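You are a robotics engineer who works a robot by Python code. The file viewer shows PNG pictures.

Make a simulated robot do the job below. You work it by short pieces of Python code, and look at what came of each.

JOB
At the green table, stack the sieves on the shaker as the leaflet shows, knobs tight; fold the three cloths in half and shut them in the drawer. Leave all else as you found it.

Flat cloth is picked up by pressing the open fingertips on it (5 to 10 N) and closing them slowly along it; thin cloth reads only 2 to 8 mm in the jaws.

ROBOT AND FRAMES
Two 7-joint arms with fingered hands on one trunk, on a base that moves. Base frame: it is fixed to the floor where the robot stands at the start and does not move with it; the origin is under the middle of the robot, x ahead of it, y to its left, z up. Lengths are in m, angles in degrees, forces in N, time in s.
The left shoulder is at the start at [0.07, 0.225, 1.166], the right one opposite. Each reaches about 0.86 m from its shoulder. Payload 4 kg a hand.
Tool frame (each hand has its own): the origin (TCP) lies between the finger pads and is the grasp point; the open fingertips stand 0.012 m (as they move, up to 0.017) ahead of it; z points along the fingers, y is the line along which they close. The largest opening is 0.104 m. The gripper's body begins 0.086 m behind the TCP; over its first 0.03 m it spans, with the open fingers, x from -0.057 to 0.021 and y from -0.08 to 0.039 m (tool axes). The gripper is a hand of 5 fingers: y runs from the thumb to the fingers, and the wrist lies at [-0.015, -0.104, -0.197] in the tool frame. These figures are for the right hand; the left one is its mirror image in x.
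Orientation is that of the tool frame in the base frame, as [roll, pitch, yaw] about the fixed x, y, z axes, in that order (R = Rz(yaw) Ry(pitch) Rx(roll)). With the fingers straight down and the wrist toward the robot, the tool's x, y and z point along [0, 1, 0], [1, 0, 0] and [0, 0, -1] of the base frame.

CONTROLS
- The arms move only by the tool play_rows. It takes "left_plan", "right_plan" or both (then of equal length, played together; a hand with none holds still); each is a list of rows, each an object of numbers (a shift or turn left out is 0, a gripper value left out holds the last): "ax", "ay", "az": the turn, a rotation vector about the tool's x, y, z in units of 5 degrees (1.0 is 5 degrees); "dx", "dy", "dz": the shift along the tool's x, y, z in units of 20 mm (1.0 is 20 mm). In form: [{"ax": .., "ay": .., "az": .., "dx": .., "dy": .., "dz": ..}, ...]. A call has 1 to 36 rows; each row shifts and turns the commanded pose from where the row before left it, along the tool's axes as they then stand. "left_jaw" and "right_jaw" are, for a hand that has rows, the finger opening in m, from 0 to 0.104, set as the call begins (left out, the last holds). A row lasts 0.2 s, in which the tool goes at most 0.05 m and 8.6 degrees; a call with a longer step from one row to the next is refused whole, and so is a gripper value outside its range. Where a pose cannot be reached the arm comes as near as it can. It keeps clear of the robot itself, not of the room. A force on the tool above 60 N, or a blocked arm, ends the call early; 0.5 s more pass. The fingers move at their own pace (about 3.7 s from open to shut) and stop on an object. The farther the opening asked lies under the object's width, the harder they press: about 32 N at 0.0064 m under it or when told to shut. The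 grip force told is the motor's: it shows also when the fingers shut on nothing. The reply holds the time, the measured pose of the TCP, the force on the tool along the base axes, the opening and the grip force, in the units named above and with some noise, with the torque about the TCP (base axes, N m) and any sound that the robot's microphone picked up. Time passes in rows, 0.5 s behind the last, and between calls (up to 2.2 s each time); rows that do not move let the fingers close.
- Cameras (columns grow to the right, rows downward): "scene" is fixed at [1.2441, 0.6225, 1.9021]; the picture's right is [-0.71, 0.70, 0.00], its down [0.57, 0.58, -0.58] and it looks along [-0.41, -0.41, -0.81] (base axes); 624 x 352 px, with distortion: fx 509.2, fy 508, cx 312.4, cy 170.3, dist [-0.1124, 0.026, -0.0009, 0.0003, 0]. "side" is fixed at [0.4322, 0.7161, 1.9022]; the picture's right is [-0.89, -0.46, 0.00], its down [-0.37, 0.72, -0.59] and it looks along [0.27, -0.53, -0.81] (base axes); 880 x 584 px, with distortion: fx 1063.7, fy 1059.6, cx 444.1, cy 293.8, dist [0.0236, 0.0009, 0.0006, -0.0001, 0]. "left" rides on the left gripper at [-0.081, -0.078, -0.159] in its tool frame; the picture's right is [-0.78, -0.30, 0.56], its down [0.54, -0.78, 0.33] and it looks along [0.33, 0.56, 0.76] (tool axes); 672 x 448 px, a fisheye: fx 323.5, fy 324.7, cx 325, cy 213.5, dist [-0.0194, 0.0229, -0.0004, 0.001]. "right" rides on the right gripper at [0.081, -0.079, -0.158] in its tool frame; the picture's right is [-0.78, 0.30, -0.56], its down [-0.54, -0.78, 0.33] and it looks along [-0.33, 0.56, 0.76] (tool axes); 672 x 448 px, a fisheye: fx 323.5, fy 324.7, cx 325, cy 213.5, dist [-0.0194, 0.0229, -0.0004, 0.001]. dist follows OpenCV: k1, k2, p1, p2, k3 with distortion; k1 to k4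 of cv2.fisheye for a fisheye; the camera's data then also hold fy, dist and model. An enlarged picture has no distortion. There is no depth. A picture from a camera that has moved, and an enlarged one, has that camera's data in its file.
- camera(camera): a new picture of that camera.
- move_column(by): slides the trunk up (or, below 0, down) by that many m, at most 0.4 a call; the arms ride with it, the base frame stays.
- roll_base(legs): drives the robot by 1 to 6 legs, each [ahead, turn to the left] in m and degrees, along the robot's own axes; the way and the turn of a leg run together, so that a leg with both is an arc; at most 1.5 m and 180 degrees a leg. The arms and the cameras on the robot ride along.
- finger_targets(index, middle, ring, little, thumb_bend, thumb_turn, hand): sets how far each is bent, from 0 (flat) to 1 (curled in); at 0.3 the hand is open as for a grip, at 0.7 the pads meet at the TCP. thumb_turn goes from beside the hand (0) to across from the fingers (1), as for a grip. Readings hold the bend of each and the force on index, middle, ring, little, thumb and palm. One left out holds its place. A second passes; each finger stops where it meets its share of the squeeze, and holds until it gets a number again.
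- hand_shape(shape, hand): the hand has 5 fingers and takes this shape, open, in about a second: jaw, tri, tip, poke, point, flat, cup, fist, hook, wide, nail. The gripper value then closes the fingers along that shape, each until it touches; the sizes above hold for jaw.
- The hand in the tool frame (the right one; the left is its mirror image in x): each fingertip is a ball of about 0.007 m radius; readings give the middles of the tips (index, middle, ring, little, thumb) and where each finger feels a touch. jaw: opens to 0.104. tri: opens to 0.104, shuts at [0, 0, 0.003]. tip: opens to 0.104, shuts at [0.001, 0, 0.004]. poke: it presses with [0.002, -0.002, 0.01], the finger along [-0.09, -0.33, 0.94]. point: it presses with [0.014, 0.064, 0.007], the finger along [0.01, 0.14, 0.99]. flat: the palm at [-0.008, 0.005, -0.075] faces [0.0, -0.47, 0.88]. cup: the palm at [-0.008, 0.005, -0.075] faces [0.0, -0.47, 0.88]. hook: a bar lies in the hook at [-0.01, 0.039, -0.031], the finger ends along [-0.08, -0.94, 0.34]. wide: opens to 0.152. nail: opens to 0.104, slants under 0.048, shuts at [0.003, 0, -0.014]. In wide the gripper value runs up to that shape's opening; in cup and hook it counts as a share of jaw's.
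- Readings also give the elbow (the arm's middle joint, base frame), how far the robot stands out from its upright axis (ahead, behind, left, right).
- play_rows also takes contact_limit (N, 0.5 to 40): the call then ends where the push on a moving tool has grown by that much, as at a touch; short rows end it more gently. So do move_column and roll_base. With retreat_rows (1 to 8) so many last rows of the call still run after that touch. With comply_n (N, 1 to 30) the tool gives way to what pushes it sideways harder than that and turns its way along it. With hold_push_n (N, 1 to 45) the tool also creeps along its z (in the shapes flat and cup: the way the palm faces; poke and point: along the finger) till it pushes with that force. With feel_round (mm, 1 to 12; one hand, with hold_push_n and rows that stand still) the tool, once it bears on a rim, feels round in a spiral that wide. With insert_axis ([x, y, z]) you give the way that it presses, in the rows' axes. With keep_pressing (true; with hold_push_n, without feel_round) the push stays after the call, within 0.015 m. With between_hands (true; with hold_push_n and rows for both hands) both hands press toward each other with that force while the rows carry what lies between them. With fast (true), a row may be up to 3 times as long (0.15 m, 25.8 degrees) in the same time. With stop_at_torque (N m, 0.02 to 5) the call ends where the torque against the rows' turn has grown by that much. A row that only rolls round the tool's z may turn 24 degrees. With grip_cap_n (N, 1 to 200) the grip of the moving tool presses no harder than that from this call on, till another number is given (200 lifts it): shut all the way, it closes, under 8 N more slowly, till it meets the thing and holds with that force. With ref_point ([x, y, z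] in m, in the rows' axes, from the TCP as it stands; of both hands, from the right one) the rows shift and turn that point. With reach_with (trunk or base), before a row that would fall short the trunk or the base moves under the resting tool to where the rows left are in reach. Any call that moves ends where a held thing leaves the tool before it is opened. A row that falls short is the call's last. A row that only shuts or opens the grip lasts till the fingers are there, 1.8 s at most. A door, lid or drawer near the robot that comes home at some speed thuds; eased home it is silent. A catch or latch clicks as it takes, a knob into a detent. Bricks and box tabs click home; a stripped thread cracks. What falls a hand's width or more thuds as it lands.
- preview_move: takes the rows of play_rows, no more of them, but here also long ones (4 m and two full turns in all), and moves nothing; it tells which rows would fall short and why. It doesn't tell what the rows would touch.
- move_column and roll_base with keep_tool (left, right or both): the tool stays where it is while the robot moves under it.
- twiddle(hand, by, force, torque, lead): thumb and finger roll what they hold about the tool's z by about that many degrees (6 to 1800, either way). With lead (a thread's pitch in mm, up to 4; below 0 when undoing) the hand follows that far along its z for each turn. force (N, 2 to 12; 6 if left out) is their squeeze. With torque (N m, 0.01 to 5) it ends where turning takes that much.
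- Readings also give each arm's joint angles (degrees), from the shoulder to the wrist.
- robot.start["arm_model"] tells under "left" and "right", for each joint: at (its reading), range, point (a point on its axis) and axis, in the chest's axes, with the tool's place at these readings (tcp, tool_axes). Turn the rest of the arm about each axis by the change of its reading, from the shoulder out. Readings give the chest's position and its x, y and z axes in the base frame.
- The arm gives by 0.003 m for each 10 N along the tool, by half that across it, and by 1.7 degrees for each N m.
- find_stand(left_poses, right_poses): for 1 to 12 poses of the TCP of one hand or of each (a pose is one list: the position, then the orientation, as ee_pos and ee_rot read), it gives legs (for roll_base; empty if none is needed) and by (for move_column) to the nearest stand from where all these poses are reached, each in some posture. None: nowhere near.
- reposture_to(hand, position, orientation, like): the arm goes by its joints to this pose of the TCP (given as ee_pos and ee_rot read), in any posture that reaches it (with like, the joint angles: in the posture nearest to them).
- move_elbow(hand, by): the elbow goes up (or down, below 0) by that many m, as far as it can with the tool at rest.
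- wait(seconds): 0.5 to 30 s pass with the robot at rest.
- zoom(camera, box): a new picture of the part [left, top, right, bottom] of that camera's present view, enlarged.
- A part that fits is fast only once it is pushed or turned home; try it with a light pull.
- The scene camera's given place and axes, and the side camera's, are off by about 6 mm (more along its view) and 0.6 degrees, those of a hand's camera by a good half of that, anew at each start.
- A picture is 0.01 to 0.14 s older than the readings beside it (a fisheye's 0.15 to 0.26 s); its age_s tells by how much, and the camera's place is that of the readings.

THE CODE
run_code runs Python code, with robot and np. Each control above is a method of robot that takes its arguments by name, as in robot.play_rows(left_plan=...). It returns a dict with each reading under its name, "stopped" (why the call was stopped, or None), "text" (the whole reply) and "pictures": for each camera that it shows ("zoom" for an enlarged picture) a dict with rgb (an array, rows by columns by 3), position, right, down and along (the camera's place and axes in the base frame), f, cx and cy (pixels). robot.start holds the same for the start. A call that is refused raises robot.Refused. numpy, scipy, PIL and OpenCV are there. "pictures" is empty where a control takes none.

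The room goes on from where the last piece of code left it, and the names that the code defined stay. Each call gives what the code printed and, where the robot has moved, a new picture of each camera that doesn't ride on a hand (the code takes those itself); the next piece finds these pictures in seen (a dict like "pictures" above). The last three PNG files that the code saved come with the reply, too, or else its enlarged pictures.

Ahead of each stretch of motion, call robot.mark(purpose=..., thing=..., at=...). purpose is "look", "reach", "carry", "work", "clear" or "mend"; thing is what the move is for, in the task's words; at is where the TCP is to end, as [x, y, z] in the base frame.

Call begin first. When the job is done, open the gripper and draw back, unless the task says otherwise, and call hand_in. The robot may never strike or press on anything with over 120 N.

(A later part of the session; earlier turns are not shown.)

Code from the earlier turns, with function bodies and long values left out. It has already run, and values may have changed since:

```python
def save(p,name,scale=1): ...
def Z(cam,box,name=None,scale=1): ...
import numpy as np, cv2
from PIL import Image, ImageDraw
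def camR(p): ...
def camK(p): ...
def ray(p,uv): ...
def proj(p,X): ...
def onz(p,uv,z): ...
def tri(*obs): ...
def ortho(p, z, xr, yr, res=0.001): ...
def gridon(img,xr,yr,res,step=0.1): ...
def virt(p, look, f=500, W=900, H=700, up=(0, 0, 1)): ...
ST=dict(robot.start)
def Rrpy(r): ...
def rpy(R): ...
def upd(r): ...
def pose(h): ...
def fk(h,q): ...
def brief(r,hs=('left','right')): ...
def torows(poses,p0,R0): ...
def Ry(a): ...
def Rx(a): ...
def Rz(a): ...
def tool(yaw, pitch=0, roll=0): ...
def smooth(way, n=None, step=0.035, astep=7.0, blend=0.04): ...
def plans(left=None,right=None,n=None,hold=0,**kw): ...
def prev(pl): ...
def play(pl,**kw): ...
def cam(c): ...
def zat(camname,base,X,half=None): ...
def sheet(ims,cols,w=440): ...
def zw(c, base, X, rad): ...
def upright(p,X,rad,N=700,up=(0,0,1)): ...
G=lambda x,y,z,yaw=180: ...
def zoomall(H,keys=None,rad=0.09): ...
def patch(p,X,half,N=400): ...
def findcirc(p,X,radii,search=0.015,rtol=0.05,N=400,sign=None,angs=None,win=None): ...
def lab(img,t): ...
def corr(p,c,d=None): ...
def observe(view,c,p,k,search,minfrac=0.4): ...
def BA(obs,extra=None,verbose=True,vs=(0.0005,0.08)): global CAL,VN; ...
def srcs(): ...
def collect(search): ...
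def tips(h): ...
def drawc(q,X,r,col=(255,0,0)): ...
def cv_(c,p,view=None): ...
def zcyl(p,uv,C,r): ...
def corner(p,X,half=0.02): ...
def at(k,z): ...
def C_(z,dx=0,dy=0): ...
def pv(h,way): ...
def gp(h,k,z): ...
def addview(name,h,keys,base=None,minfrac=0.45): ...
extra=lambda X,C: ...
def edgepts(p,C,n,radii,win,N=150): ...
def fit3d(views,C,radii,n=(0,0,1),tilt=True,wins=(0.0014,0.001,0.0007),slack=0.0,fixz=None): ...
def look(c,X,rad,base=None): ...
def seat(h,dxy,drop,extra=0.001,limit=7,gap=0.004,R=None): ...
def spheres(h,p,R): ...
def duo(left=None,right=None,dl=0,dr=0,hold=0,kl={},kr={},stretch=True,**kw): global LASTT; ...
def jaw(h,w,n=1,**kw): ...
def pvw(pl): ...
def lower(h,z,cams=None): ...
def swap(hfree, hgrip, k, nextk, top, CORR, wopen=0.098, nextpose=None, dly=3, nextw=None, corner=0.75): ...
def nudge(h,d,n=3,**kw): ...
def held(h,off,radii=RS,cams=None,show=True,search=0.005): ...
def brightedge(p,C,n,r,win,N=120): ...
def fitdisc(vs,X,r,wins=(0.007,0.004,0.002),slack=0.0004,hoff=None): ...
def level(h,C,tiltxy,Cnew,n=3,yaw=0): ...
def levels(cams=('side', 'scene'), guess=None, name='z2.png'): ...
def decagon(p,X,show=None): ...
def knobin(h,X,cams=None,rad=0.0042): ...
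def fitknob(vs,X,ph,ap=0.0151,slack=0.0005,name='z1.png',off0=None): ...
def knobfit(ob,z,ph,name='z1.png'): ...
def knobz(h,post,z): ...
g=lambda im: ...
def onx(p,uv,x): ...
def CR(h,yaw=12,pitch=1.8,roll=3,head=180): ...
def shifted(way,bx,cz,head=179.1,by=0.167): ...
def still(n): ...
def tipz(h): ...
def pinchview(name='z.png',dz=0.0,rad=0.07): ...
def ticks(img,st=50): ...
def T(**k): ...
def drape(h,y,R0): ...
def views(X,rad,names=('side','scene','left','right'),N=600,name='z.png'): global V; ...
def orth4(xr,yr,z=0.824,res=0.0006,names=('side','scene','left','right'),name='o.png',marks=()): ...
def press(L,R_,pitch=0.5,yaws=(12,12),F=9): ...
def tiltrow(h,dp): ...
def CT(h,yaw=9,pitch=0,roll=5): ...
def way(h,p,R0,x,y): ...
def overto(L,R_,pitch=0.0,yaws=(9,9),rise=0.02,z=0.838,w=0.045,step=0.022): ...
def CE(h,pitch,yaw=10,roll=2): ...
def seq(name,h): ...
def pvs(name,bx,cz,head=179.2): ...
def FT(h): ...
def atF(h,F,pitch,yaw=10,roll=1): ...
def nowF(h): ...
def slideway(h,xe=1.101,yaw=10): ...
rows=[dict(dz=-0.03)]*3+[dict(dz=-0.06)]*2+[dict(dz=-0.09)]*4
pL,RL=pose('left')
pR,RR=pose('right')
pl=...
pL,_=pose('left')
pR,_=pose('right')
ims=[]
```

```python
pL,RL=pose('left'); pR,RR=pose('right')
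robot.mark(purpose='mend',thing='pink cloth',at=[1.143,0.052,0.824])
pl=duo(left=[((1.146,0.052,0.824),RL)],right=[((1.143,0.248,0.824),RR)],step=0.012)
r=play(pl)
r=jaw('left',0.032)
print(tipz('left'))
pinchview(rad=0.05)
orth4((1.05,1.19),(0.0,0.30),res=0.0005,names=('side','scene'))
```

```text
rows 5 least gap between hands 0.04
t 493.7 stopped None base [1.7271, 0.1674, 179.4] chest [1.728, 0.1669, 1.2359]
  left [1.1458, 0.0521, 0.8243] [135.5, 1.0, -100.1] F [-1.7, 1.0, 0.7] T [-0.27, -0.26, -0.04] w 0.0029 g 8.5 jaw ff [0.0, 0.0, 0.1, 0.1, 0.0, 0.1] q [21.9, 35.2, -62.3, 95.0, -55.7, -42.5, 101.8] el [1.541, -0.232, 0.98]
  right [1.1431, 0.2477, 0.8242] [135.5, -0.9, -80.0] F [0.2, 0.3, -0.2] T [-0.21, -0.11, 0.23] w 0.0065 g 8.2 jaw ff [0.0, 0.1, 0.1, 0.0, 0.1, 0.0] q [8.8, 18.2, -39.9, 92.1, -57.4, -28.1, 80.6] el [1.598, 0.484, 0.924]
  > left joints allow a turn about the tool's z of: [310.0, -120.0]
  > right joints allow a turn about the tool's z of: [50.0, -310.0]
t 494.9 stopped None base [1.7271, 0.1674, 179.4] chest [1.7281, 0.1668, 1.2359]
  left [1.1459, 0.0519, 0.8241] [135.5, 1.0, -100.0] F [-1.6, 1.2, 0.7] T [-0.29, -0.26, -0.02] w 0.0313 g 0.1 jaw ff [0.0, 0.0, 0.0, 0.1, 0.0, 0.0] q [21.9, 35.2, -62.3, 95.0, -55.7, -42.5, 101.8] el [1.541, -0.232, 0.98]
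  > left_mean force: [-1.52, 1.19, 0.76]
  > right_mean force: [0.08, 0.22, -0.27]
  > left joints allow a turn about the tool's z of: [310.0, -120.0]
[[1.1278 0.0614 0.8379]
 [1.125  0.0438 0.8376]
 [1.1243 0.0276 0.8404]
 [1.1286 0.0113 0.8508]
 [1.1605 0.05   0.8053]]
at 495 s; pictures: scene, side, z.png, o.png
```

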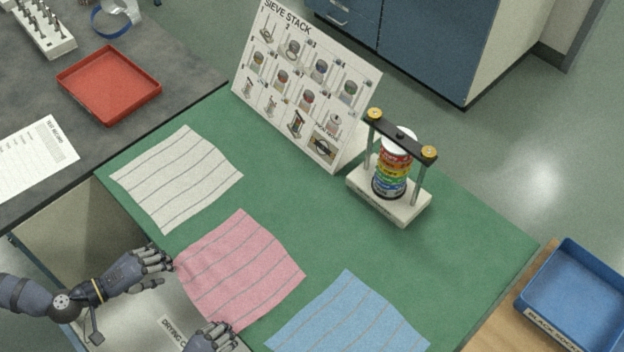

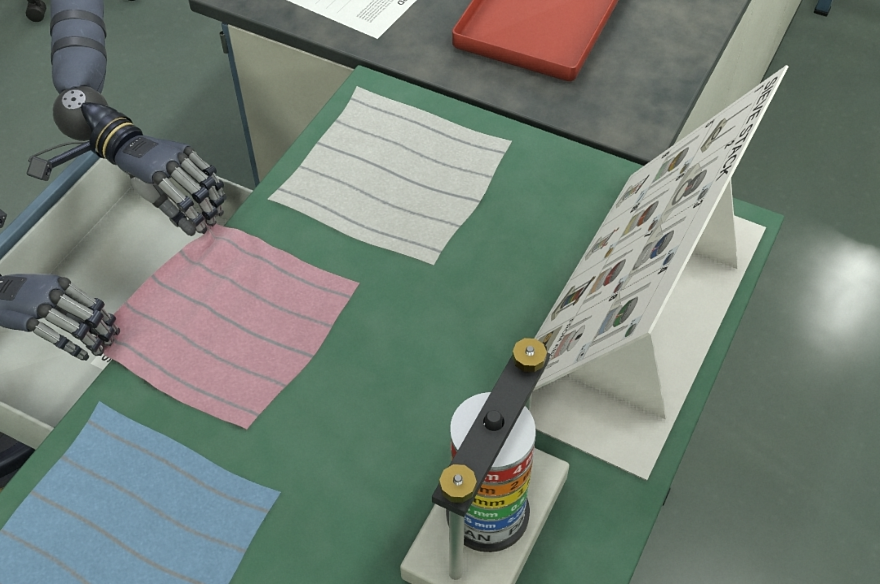

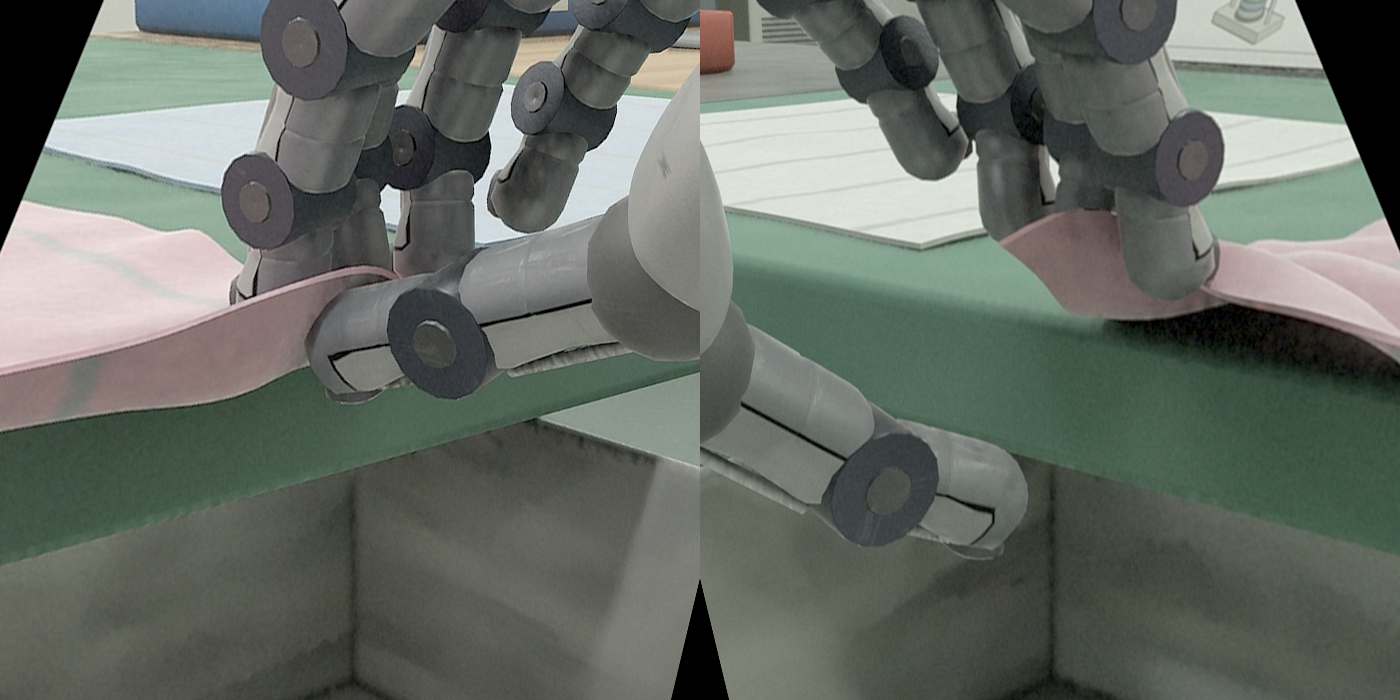

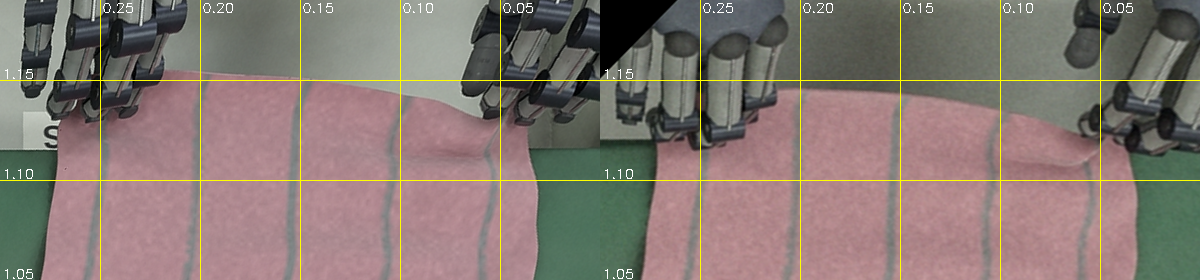

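```python
pL,RL=pose('left'); F=nowF('left')
d1=np.array([0,0,0.016]); d2=np.array([1.095,0.058,0.851])-F; d3=np.array([1.095,0.058,0.8272])-F
pl=duo(left=[(pL+d1,RL),(pL+d2,RL),(pL+d3,RL)],step=0.009,blend=0.006)
robot.mark(purpose='mend',thing='pink cloth',at=list((pL+d3).round(3)))
r=play(pl)
print(tipz('left'))
pinchview(rad=0.05)
```

```text
rows 9 least gap between hands 0.039
t 497.1 stopped None base [1.7271, 0.1674, 179.4] chest [1.729, 0.1668, 1.2354]
  left [1.1151, 0.0577, 0.815] [135.3, 0.9, -99.9] F [-1.2, -0.6, 1.2] T [0.02, 0.07, -0.11] w 0.0318 g 0.1 jaw ff [0.0, 0.0, 0.0, 0.1, 0.1, 0.1] q [24.8, 31.3, -61.8, 87.3, -57.0, -39.1, 104.0] el [1.523, -0.212, 0.975]
  > left joints allow a turn about the tool's z of: [310.0, -110.0]
[[1.097  0.0671 0.8289]
 [1.0942 0.0496 0.8286]
 [1.0936 0.0334 0.8314]
 [1.098  0.0171 0.8419]
 [1.1296 0.0558 0.7961]]
at 497 s; pictures: scene, side, z.png
```

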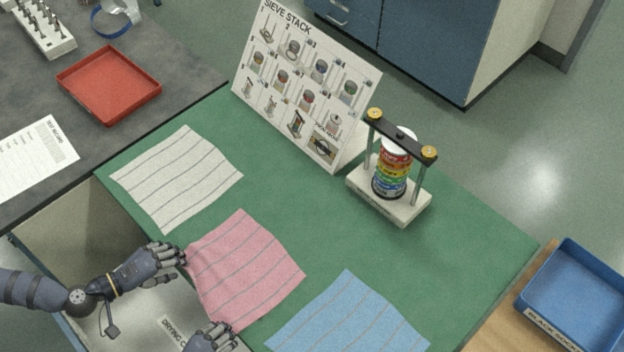

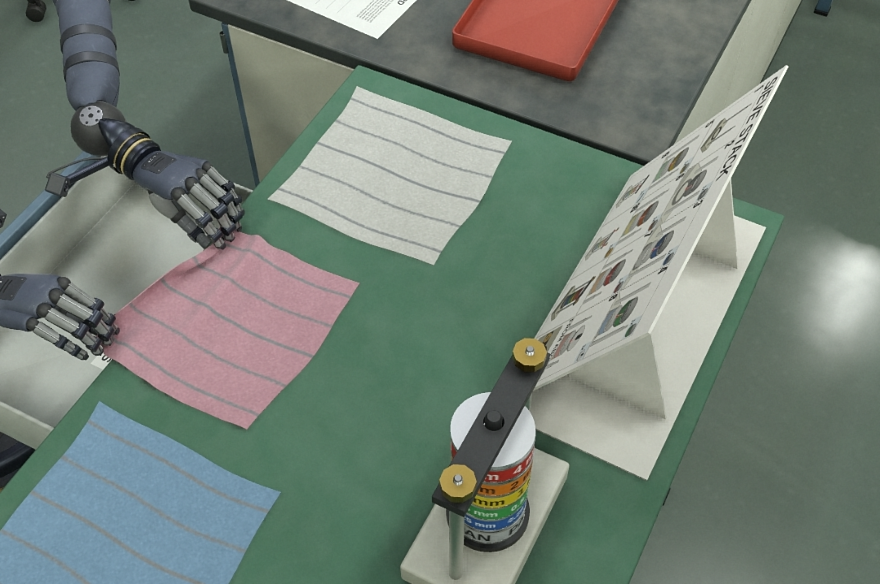

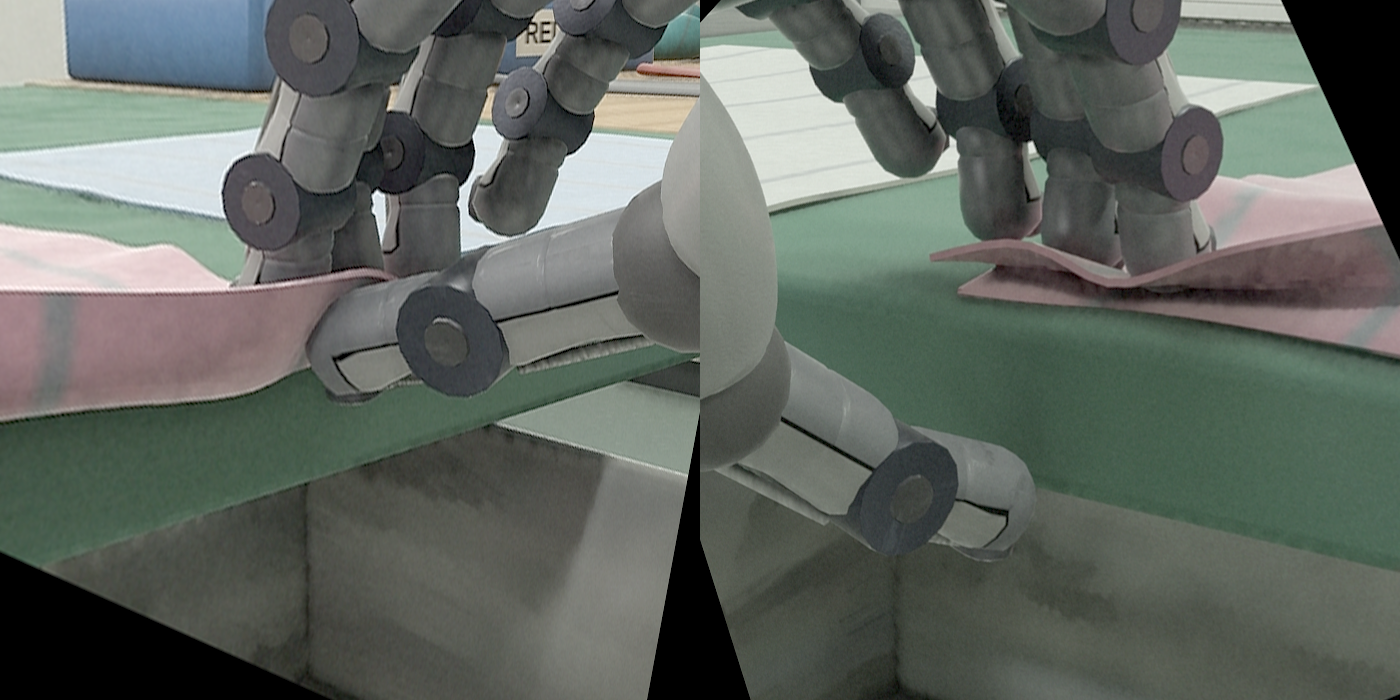

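```python
X=np.array([1.10,0.06,0.828]); V={}; ims=[]
for c in('left','scene','side','right'):
    p=look(c,X,0.05,base=cam(c)); V[c]=upright(p,X,0.055,650); ims.append(ticks(g(V[c]['rgb'])))
Image.fromarray(np.vstack([np.hstack(ims[:2]),np.hstack(ims[2:])])).save('z.png')
```

```text
at 497 s; pictures: z.png
```

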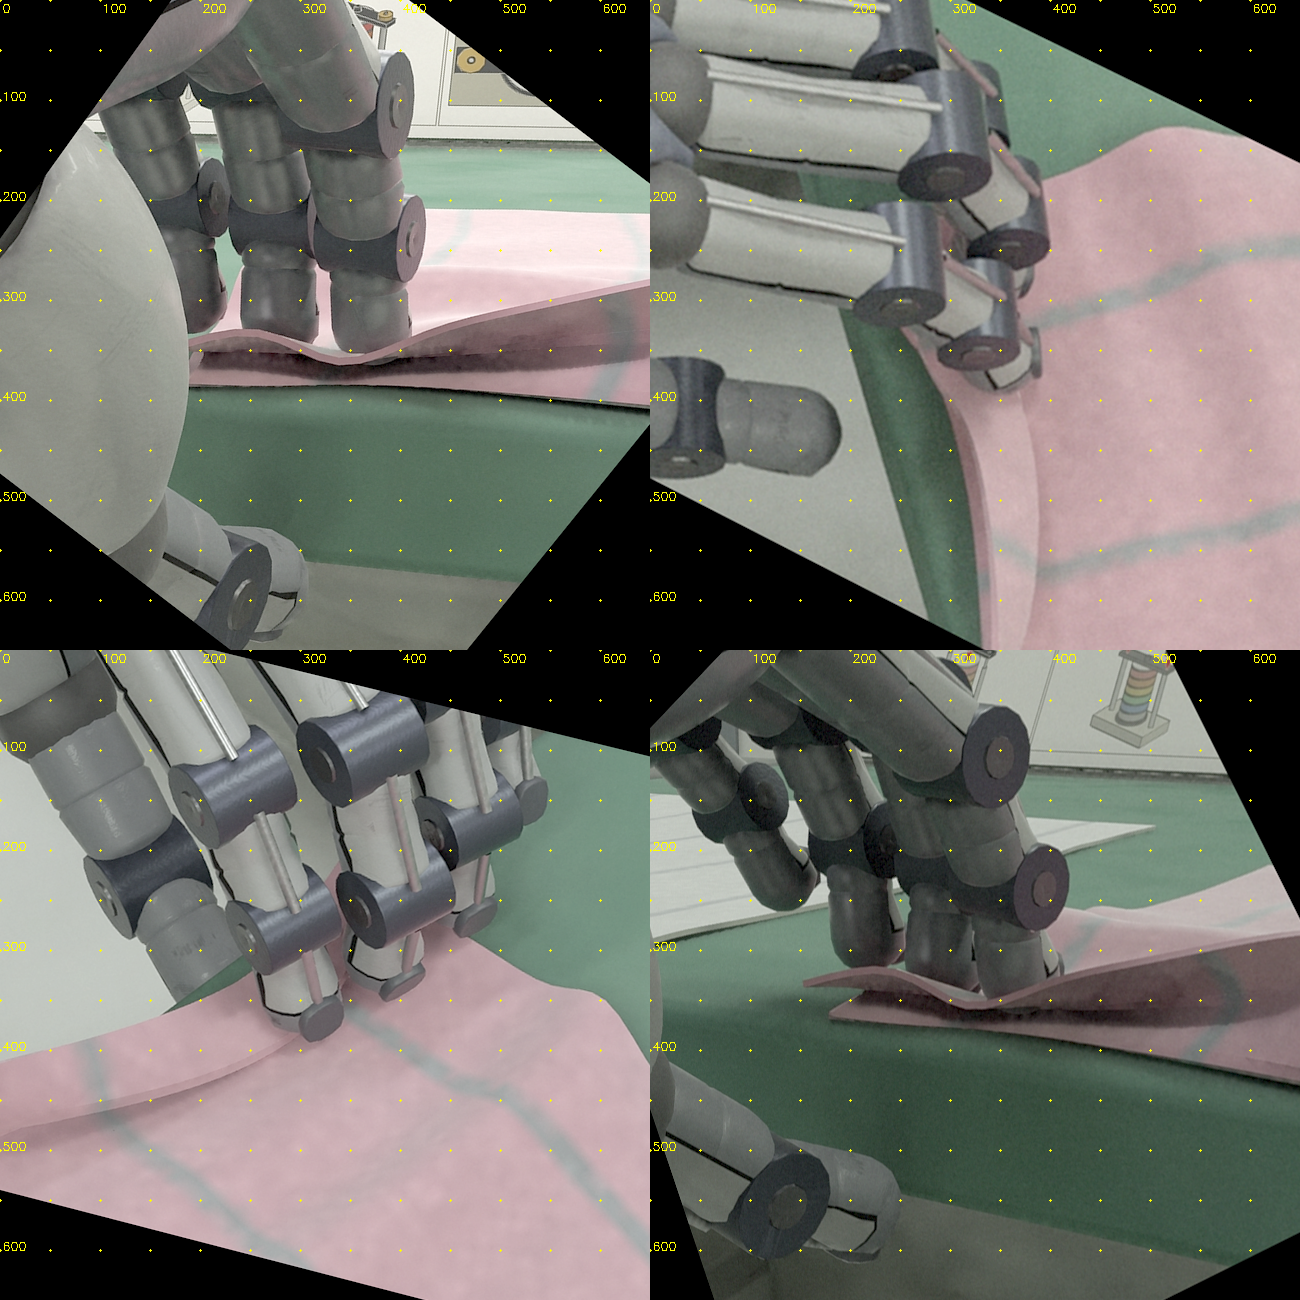

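```python
pL,RL=pose('left')
robot.mark(purpose='mend',thing='pink cloth',at=[1.128,0.058,0.823])
pl=duo(left=[(pL+[0,0,-0.0018],RL),(pL+[0.008,0,-0.0018],RL)],step=0.003,blend=0)
r=play(pl)
rows=[dict(dz=-0.02)]*3+[dict(dz=-0.05)]*2+[dict(dz=-0.085)]*4
r=play({'left_plan':rows},left_jaw=0.0,grip_cap_n=12)
print(tipz('left'))
pinchview(rad=0.05)
```

```text
rows 5 least gap between hands 0.037
t 498.6 stopped None base [1.727, 0.1674, 179.4] chest [1.7281, 0.1671, 1.2354]
  left [1.1206, 0.0579, 0.8144] [135.2, 0.9, -99.9] F [-3.4, 0.3, 2.6] T [-0.04, 0.21, -0.14] w 0.0316 g 0.0 jaw ff [0.1, 0.0, 0.0, 0.1, 0.0, 0.0] q [24.0, 31.7, -61.7, 88.3, -57.7, -39.6, 104.1] el [1.527, -0.214, 0.974]
  > left joints allow a turn about the tool's z of: [310.0, -110.0]
t 501.4 stopped stopped in row 2 (left hand): the held thing left the tool; the commanded pose is now the measured one base [1.7271, 0.1674, 179.4] chest [1.7285, 0.1669, 1.2353]
  left [1.1225, 0.0577, 0.8155] [135.1, 0.8, -99.9] F [-0.5, 0.8, 0.6] T [-0.1, 0.12, 0.06] w 0.0127 g 4.7 jaw ff [0.0, 0.1, 0.0, 0.0, 3.0, 0.1] q [23.8, 31.9, -61.7, 88.8, -57.7, -39.8, 103.9] el [1.528, -0.215, 0.974]
  > left_touch: [-, -, -, -, [0.0011, 0.0014, 0.0071]]
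  > left joints allow a turn about the tool's z of: [310.0, -110.0]
  > stopped in row 2 (left hand): the held thing left the tool; the commanded pose is now the measured one
[[1.1055 0.0664 0.8288]
 [1.1022 0.0499 0.8295]
 [1.1047 0.0329 0.8281]
 [1.1093 0.0151 0.8369]
 [1.122  0.0578 0.8118]]
at 502 s; pictures: scene, side, z.png
```

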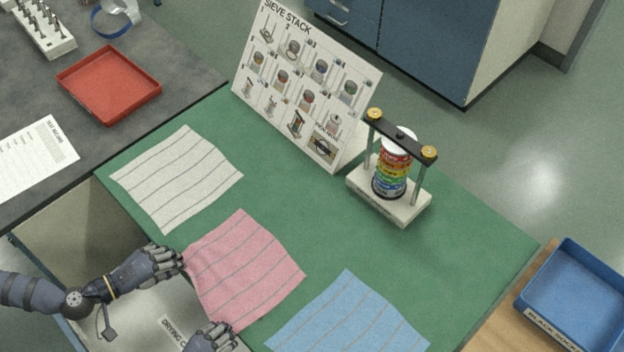

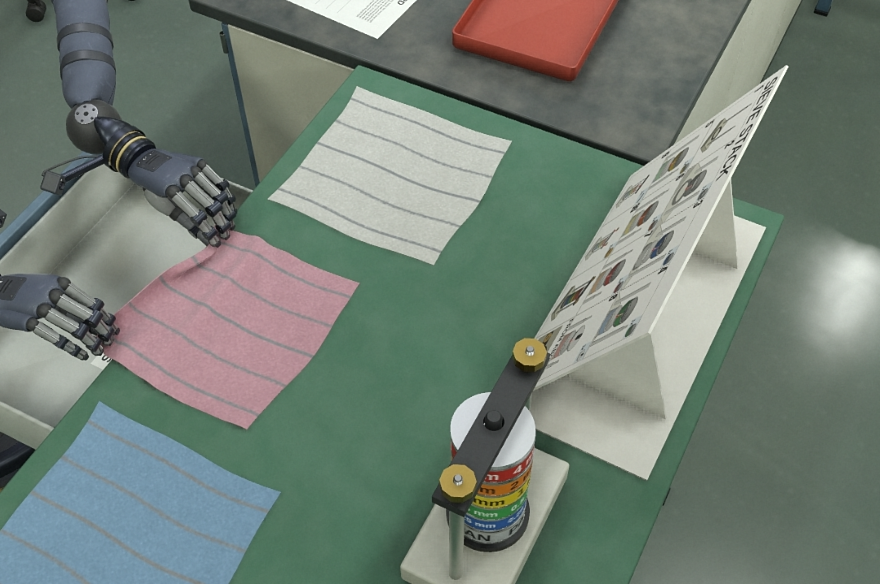

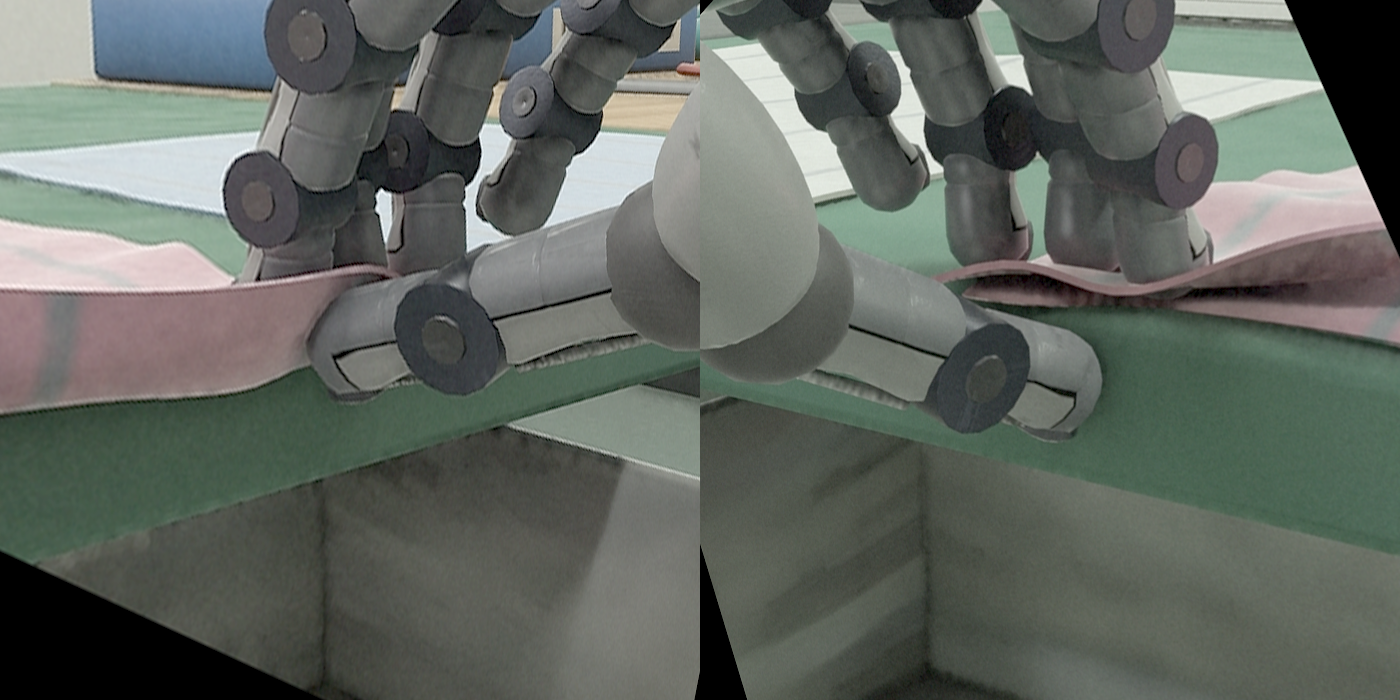

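```python
def FTw(h,w): return np.array([-0.0025 if h=='right' else 0.0025,w/2+0.0072,0.0045])
pL,RL=pose('left'); o=RL@FTw('left',0.045)
way=[(np.array([1.104,0.058,0.853])-o,RL),(np.array([1.085,0.058,0.853])-o,RL),(np.array([1.085,0.058,0.8335])-o,RL)]
pl=duo(left=way,step=0.006,blend=0.006)
print([w[0].round(3) for w in way],pL)
robot.mark(purpose='mend',thing='pink cloth',at=list(way[-1][0].round(3)))
r=play(pl,left_jaw=0.045)
print(tipz('left'))
pinchview(rad=0.055)
```

```text
rows 11 least gap between hands 0.036
[array([1.128, 0.057, 0.835]), array([1.109, 0.057, 0.835]), array([1.109, 0.057, 0.816])] [1.1225 0.0577 0.8155]
t 504.4 stopped None base [1.7271, 0.1674, 179.4] chest [1.728, 0.1669, 1.2354]
  left [1.1085, 0.0567, 0.8151] [135.2, 0.9, -99.9] F [-0.4, 0.3, -1.2] T [0.03, 0.21, -0.08] w 0.0442 g 0.0 jaw ff [0.0, 0.0, 0.0, 0.1, 0.0, 0.1] q [24.6, 30.6, -60.4, 86.3, -57.6, -37.7, 103.7] el [1.523, -0.209, 0.973]
  > left joints allow a turn about the tool's z of: [310.0, -110.0]
[[1.0861 0.0658 0.8331]
 [1.0839 0.0503 0.8324]
 [1.082  0.0329 0.8358]
 [1.0872 0.0178 0.8454]
 [1.1283 0.0536 0.7906]]
at 504 s; pictures: scene, side, z.png
```

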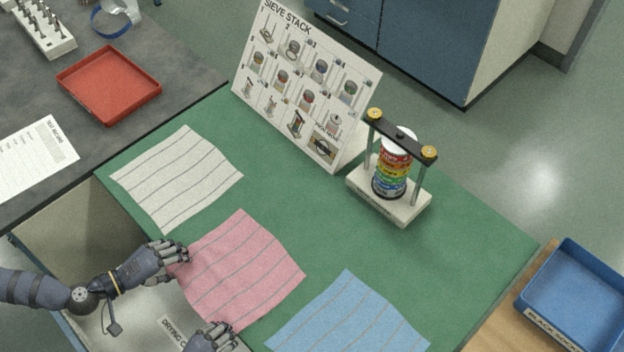

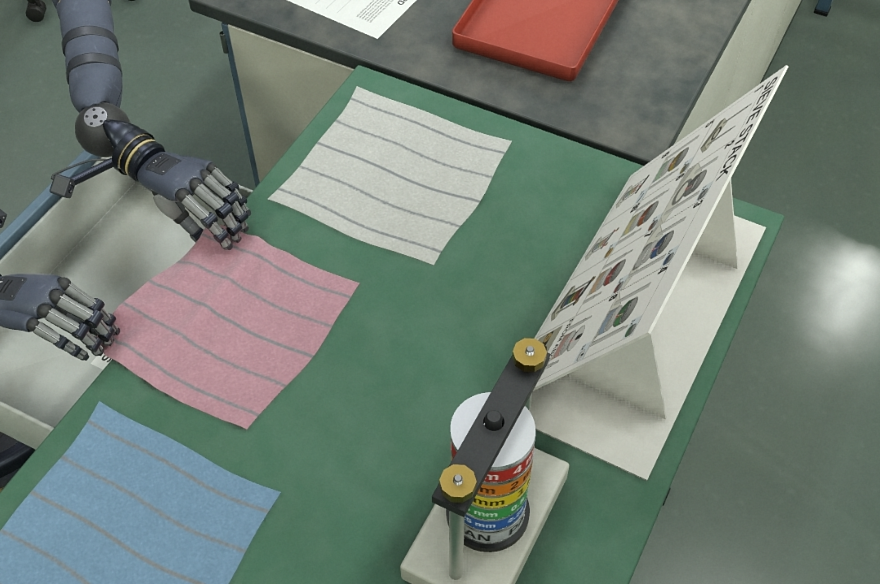

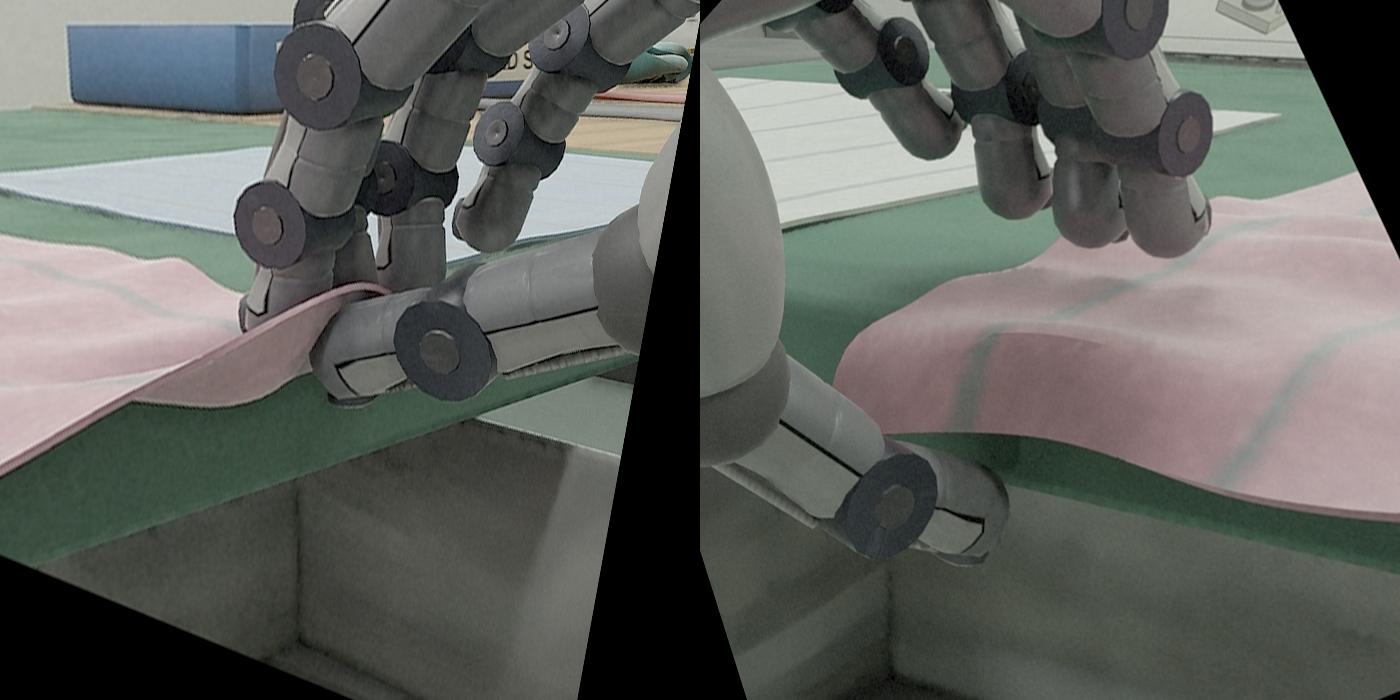

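```python
X=np.array([1.125,0.06,0.812]); V={}; ims=[]
for c in('left','scene','right'):
    p=look(c,X,0.05,base=cam(c)); V[c]=upright(p,X,0.05,560); ims.append(ticks(g(V[c]['rgb'])))
Image.fromarray(np.hstack(ims)).save('z.png')
```

```text
at 504 s; pictures: z.png
```

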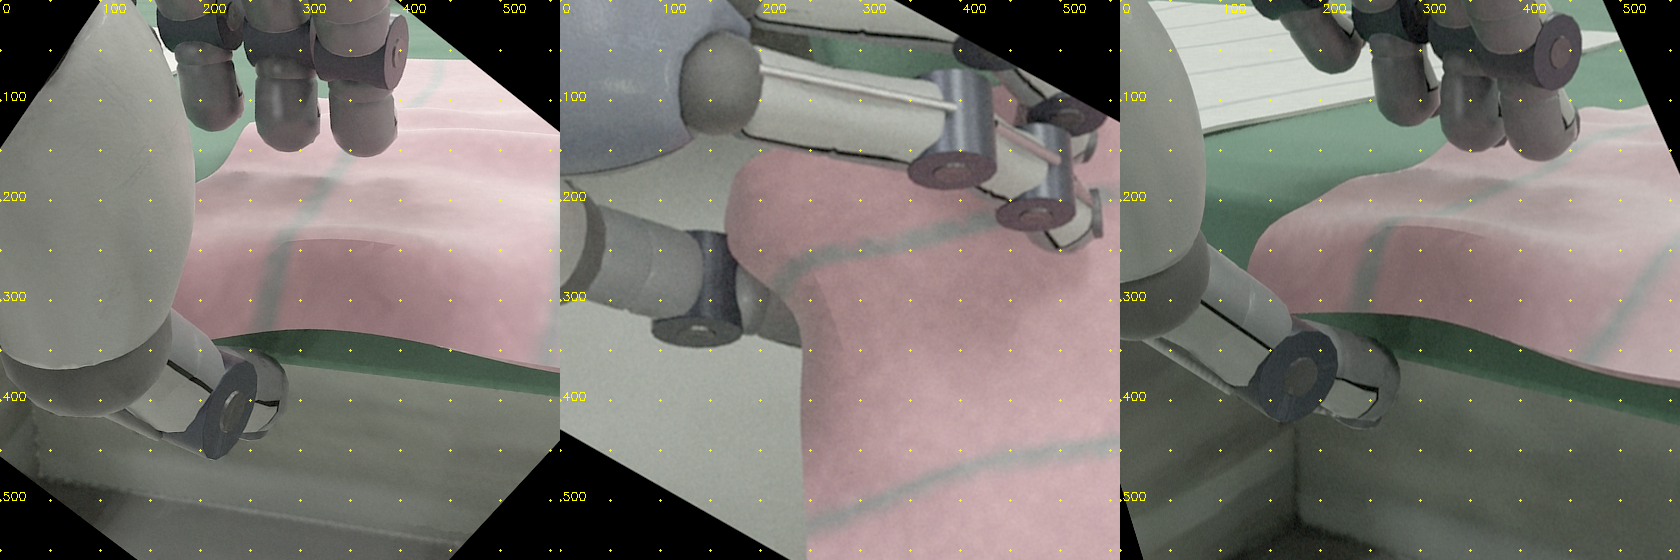

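```python
print('hem',T(left=(265,332),scene=(215,288),right=(241,312)))
print('bend',T(left=(281,243),scene=(245,262),right=(262,228)))
print('hem s2',T(left=(545,368),scene=(245,527),right=(465,362)))
print(ST['left_touch'])
```

```text
hem (array([1.136, 0.059, 0.808]), array([0.0019, 0.0018, 0.0007]))
bend (array([1.132, 0.061, 0.822]), array([0.0013, 0.0006, 0.0008]))
hem s2 (array([1.141, 0.106, 0.81 ]), array([0.0014, 0.0006, 0.001 ]))
[None, None, None, None, [0.0011, 0.0014, 0.0071]]
at 504 s; pictures: none, as the robot has not moved
```

```python
pL,RL=pose('left')
robot.mark(purpose='mend',thing='pink cloth',at=[1.127,0.057,0.826])
pl=duo(left=[(pL+np.array([0.0065,0,0.0075]),RL)],step=0.003)
r=play(pl,left_jaw=0.022)
print(tipz('left'))
pinchview(rad=0.05)
```

```text
rows 5 least gap between hands 0.039
t 505.8 stopped None base [1.7271, 0.1674, 179.4] chest [1.7282, 0.1669, 1.2354]
  left [1.1154, 0.057, 0.8227] [135.2, 0.9, -100.0] F [-0.8, 0.6, -0.7] T [-0.07, 0.09, -0.07] w 0.0208 g 0.1 jaw ff [0.0, 0.0, 0.0, 0.1, 0.0, 0.0] q [24.1, 31.6, -60.3, 89.0, -55.8, -38.8, 101.7] el [1.526, -0.214, 0.975]
  > left joints allow a turn about the tool's z of: [310.0, -110.0]
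[[1.1013 0.0647 0.832 ]
 [1.0991 0.0481 0.8319]
 [1.0987 0.0312 0.8343]
 [1.1022 0.0161 0.8439]
 [1.1245 0.0557 0.8103]]
at 506 s; pictures: scene, side, z.png
```

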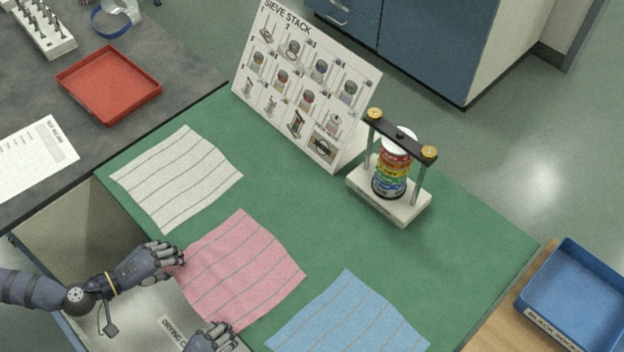

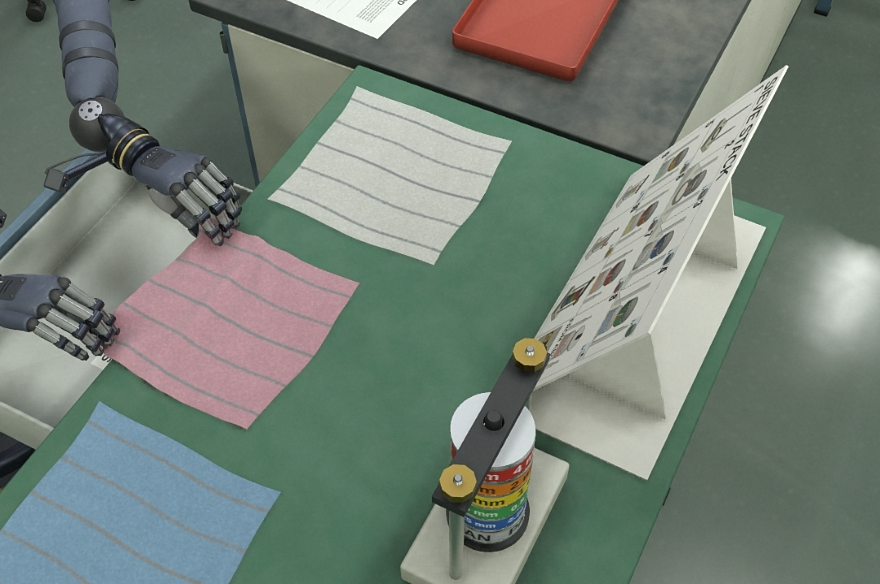

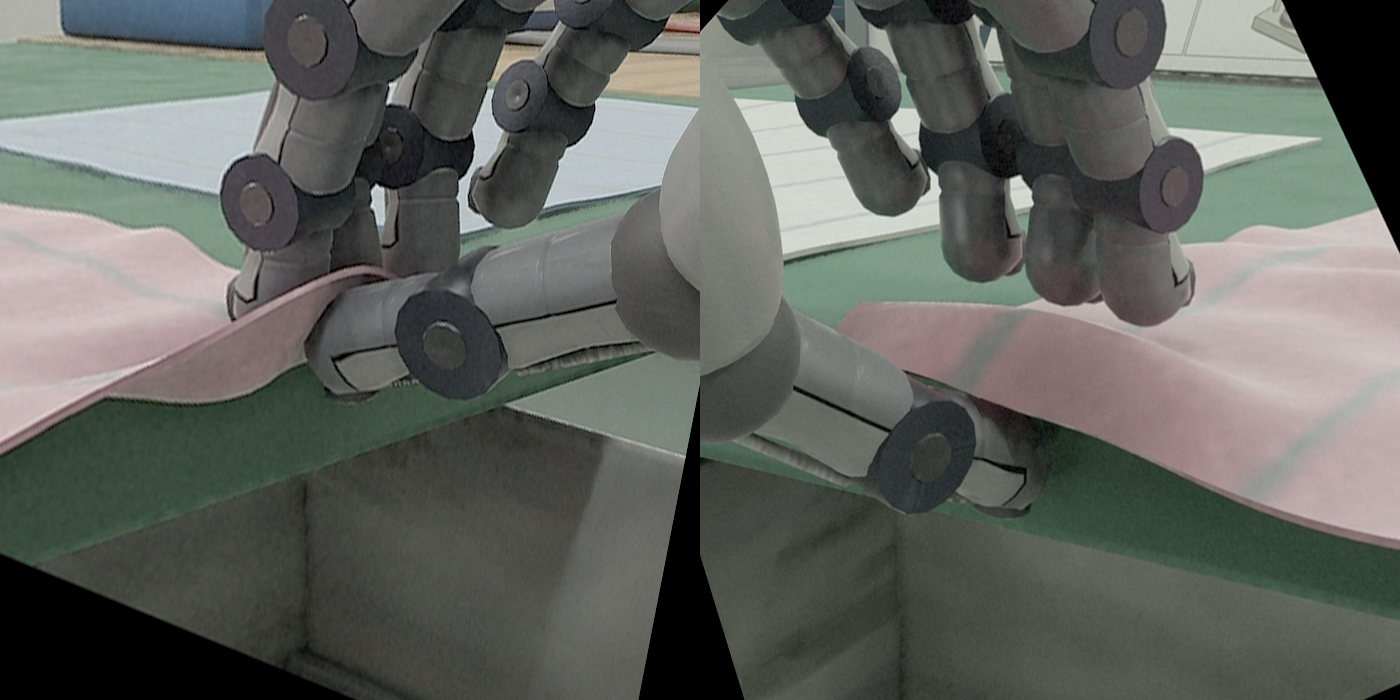

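```python
pL,RL=pose('left')
pl=duo(left=[(pL+np.array([0.009,0,0.003]),RL)],step=0.0035)
pl['left_plan']+=[dict(dx=0.0)]*3
r=play(pl,left_jaw=0.0,grip_cap_n=15)
print(tipz('left'))
pinchview(rad=0.05)
```

```text
rows 4 least gap between hands 0.037
t 507.9 stopped None base [1.7271, 0.1674, 179.4] chest [1.7283, 0.1669, 1.2358]
  left [1.1233, 0.0565, 0.8281] [134.9, 0.8, -100.1] F [-2.9, -0.2, 4.4] T [-0.21, -0.15, -0.31] w 0.0 g 5.1 jaw ff [0.1, 0.0, 1.3, 0.1, 0.0, 0.0] q [23.9, 32.9, -61.3, 91.3, -55.4, -40.3, 101.5] el [1.529, -0.22, 0.978]
  > left_mean force: [-2.9, -0.34, 3.79]
  > left_touch: [-, -, [0.0305, -0.0037, 0.0076], -, -]
  > right_mean force: [-0.05, 0.37, -0.39]
  > left joints allow a turn about the tool's z of: [310.0, -110.0]
[[1.118  0.0656 0.8282]
 [1.1127 0.0468 0.8292]
 [1.1197 0.0299 0.8263]
 [1.1229 0.0141 0.8376]
 [1.1256 0.0552 0.8213]]
at 508 s; pictures: scene, side, z.png
```

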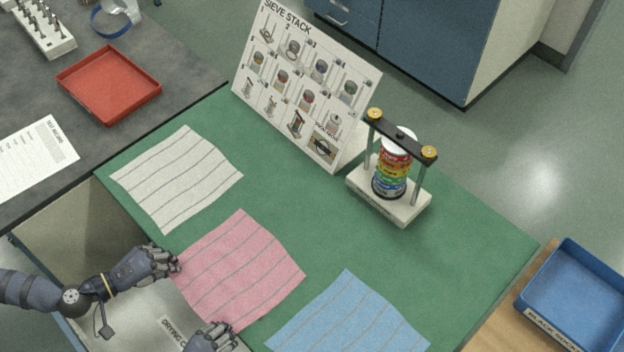

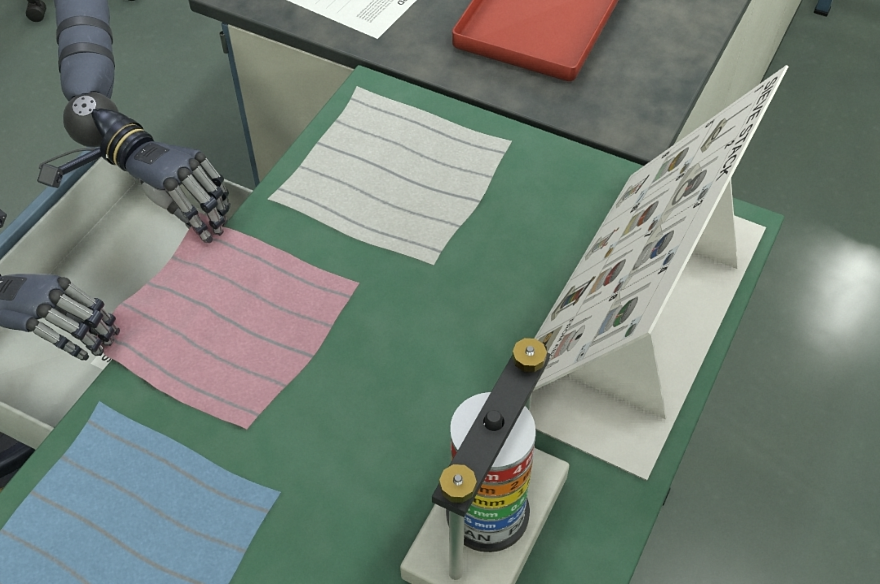

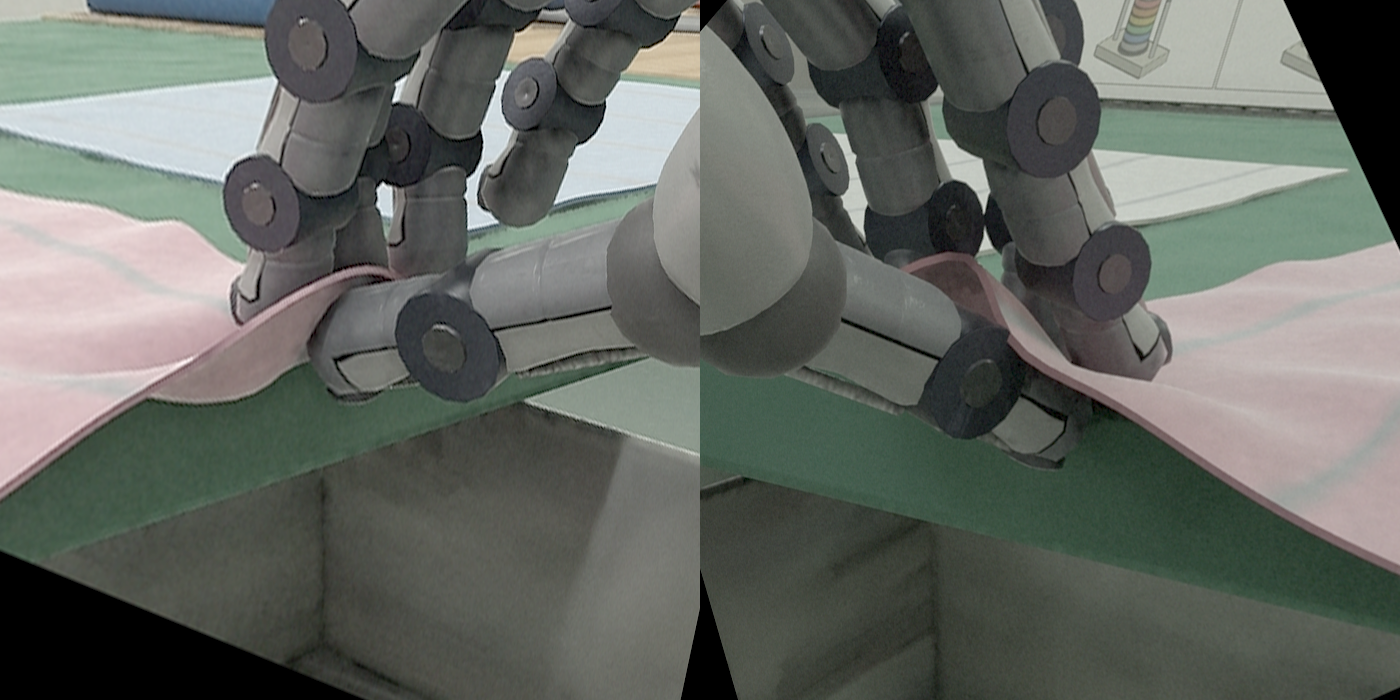

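```python
pL,RL=pose('left'); pR,RR=pose('right')
def way(h,p,y,dx,dz):
    return [(p+[0.008,0,0.012],CE(h,45,10,1)),((1.155+dx*0.6,y,0.90+dz*0.5),CE(h,38,10,1)),((1.17,y,1.055+dz),CE(h,25,10,1)),((1.235,y,1.05+dz),CE(h,18,10,1)),((1.275,y,0.965+dz),CE(h,12,10,1))]
pl=duo(left=way('left',pL,0.0545,-0.017,-0.010),right=way('right',pR,0.2445,0,0),step=0.022,blend=0.04)
assert pvw(pl)
robot.mark(purpose='carry',thing='pink cloth',at=[1.275,0.245,0.965])
r=play(pl,grip_cap_n=15)
views(np.array([1.27,0.15,0.85]),0.18)
```

```text
rows 18 least gap between hands 0.018
['every row is in reach']
t 512.2 stopped None base [1.727, 0.1674, 179.4] chest [1.7278, 0.167, 1.2352]
  left [1.2753, 0.0549, 0.9537] [168.3, 1.1, -99.8] F [-0.9, -0.6, 0.7] T [-0.06, -0.16, -0.04] w 0.0 g 14.8 jaw ff [0.0, 0.1, 0.1, 0.1, 0.0, 0.0] q [42.0, 46.6, -64.4, 136.4, 14.7, -83.6, 67.1] el [1.486, -0.283, 1.063]
  right [1.2751, 0.2447, 0.9648] [167.9, -1.1, -79.9] F [-0.7, -0.4, 0.3] T [-0.06, -0.1, 0.19] w 0.0057 g 7.0 jaw ff [0.0, 0.0, 0.1, 0.0, 0.1, 0.0] q [27.4, 27.8, -47.6, 134.2, 6.8, -92.6, 47.9] el [1.513, 0.535, 0.976]
  > left joints allow a turn about the tool's z of: [260.0, -40.0]
  > right joints allow a turn about the tool's z of: [50.0, -260.0]
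at 513 s; pictures: scene, side, z.png
```

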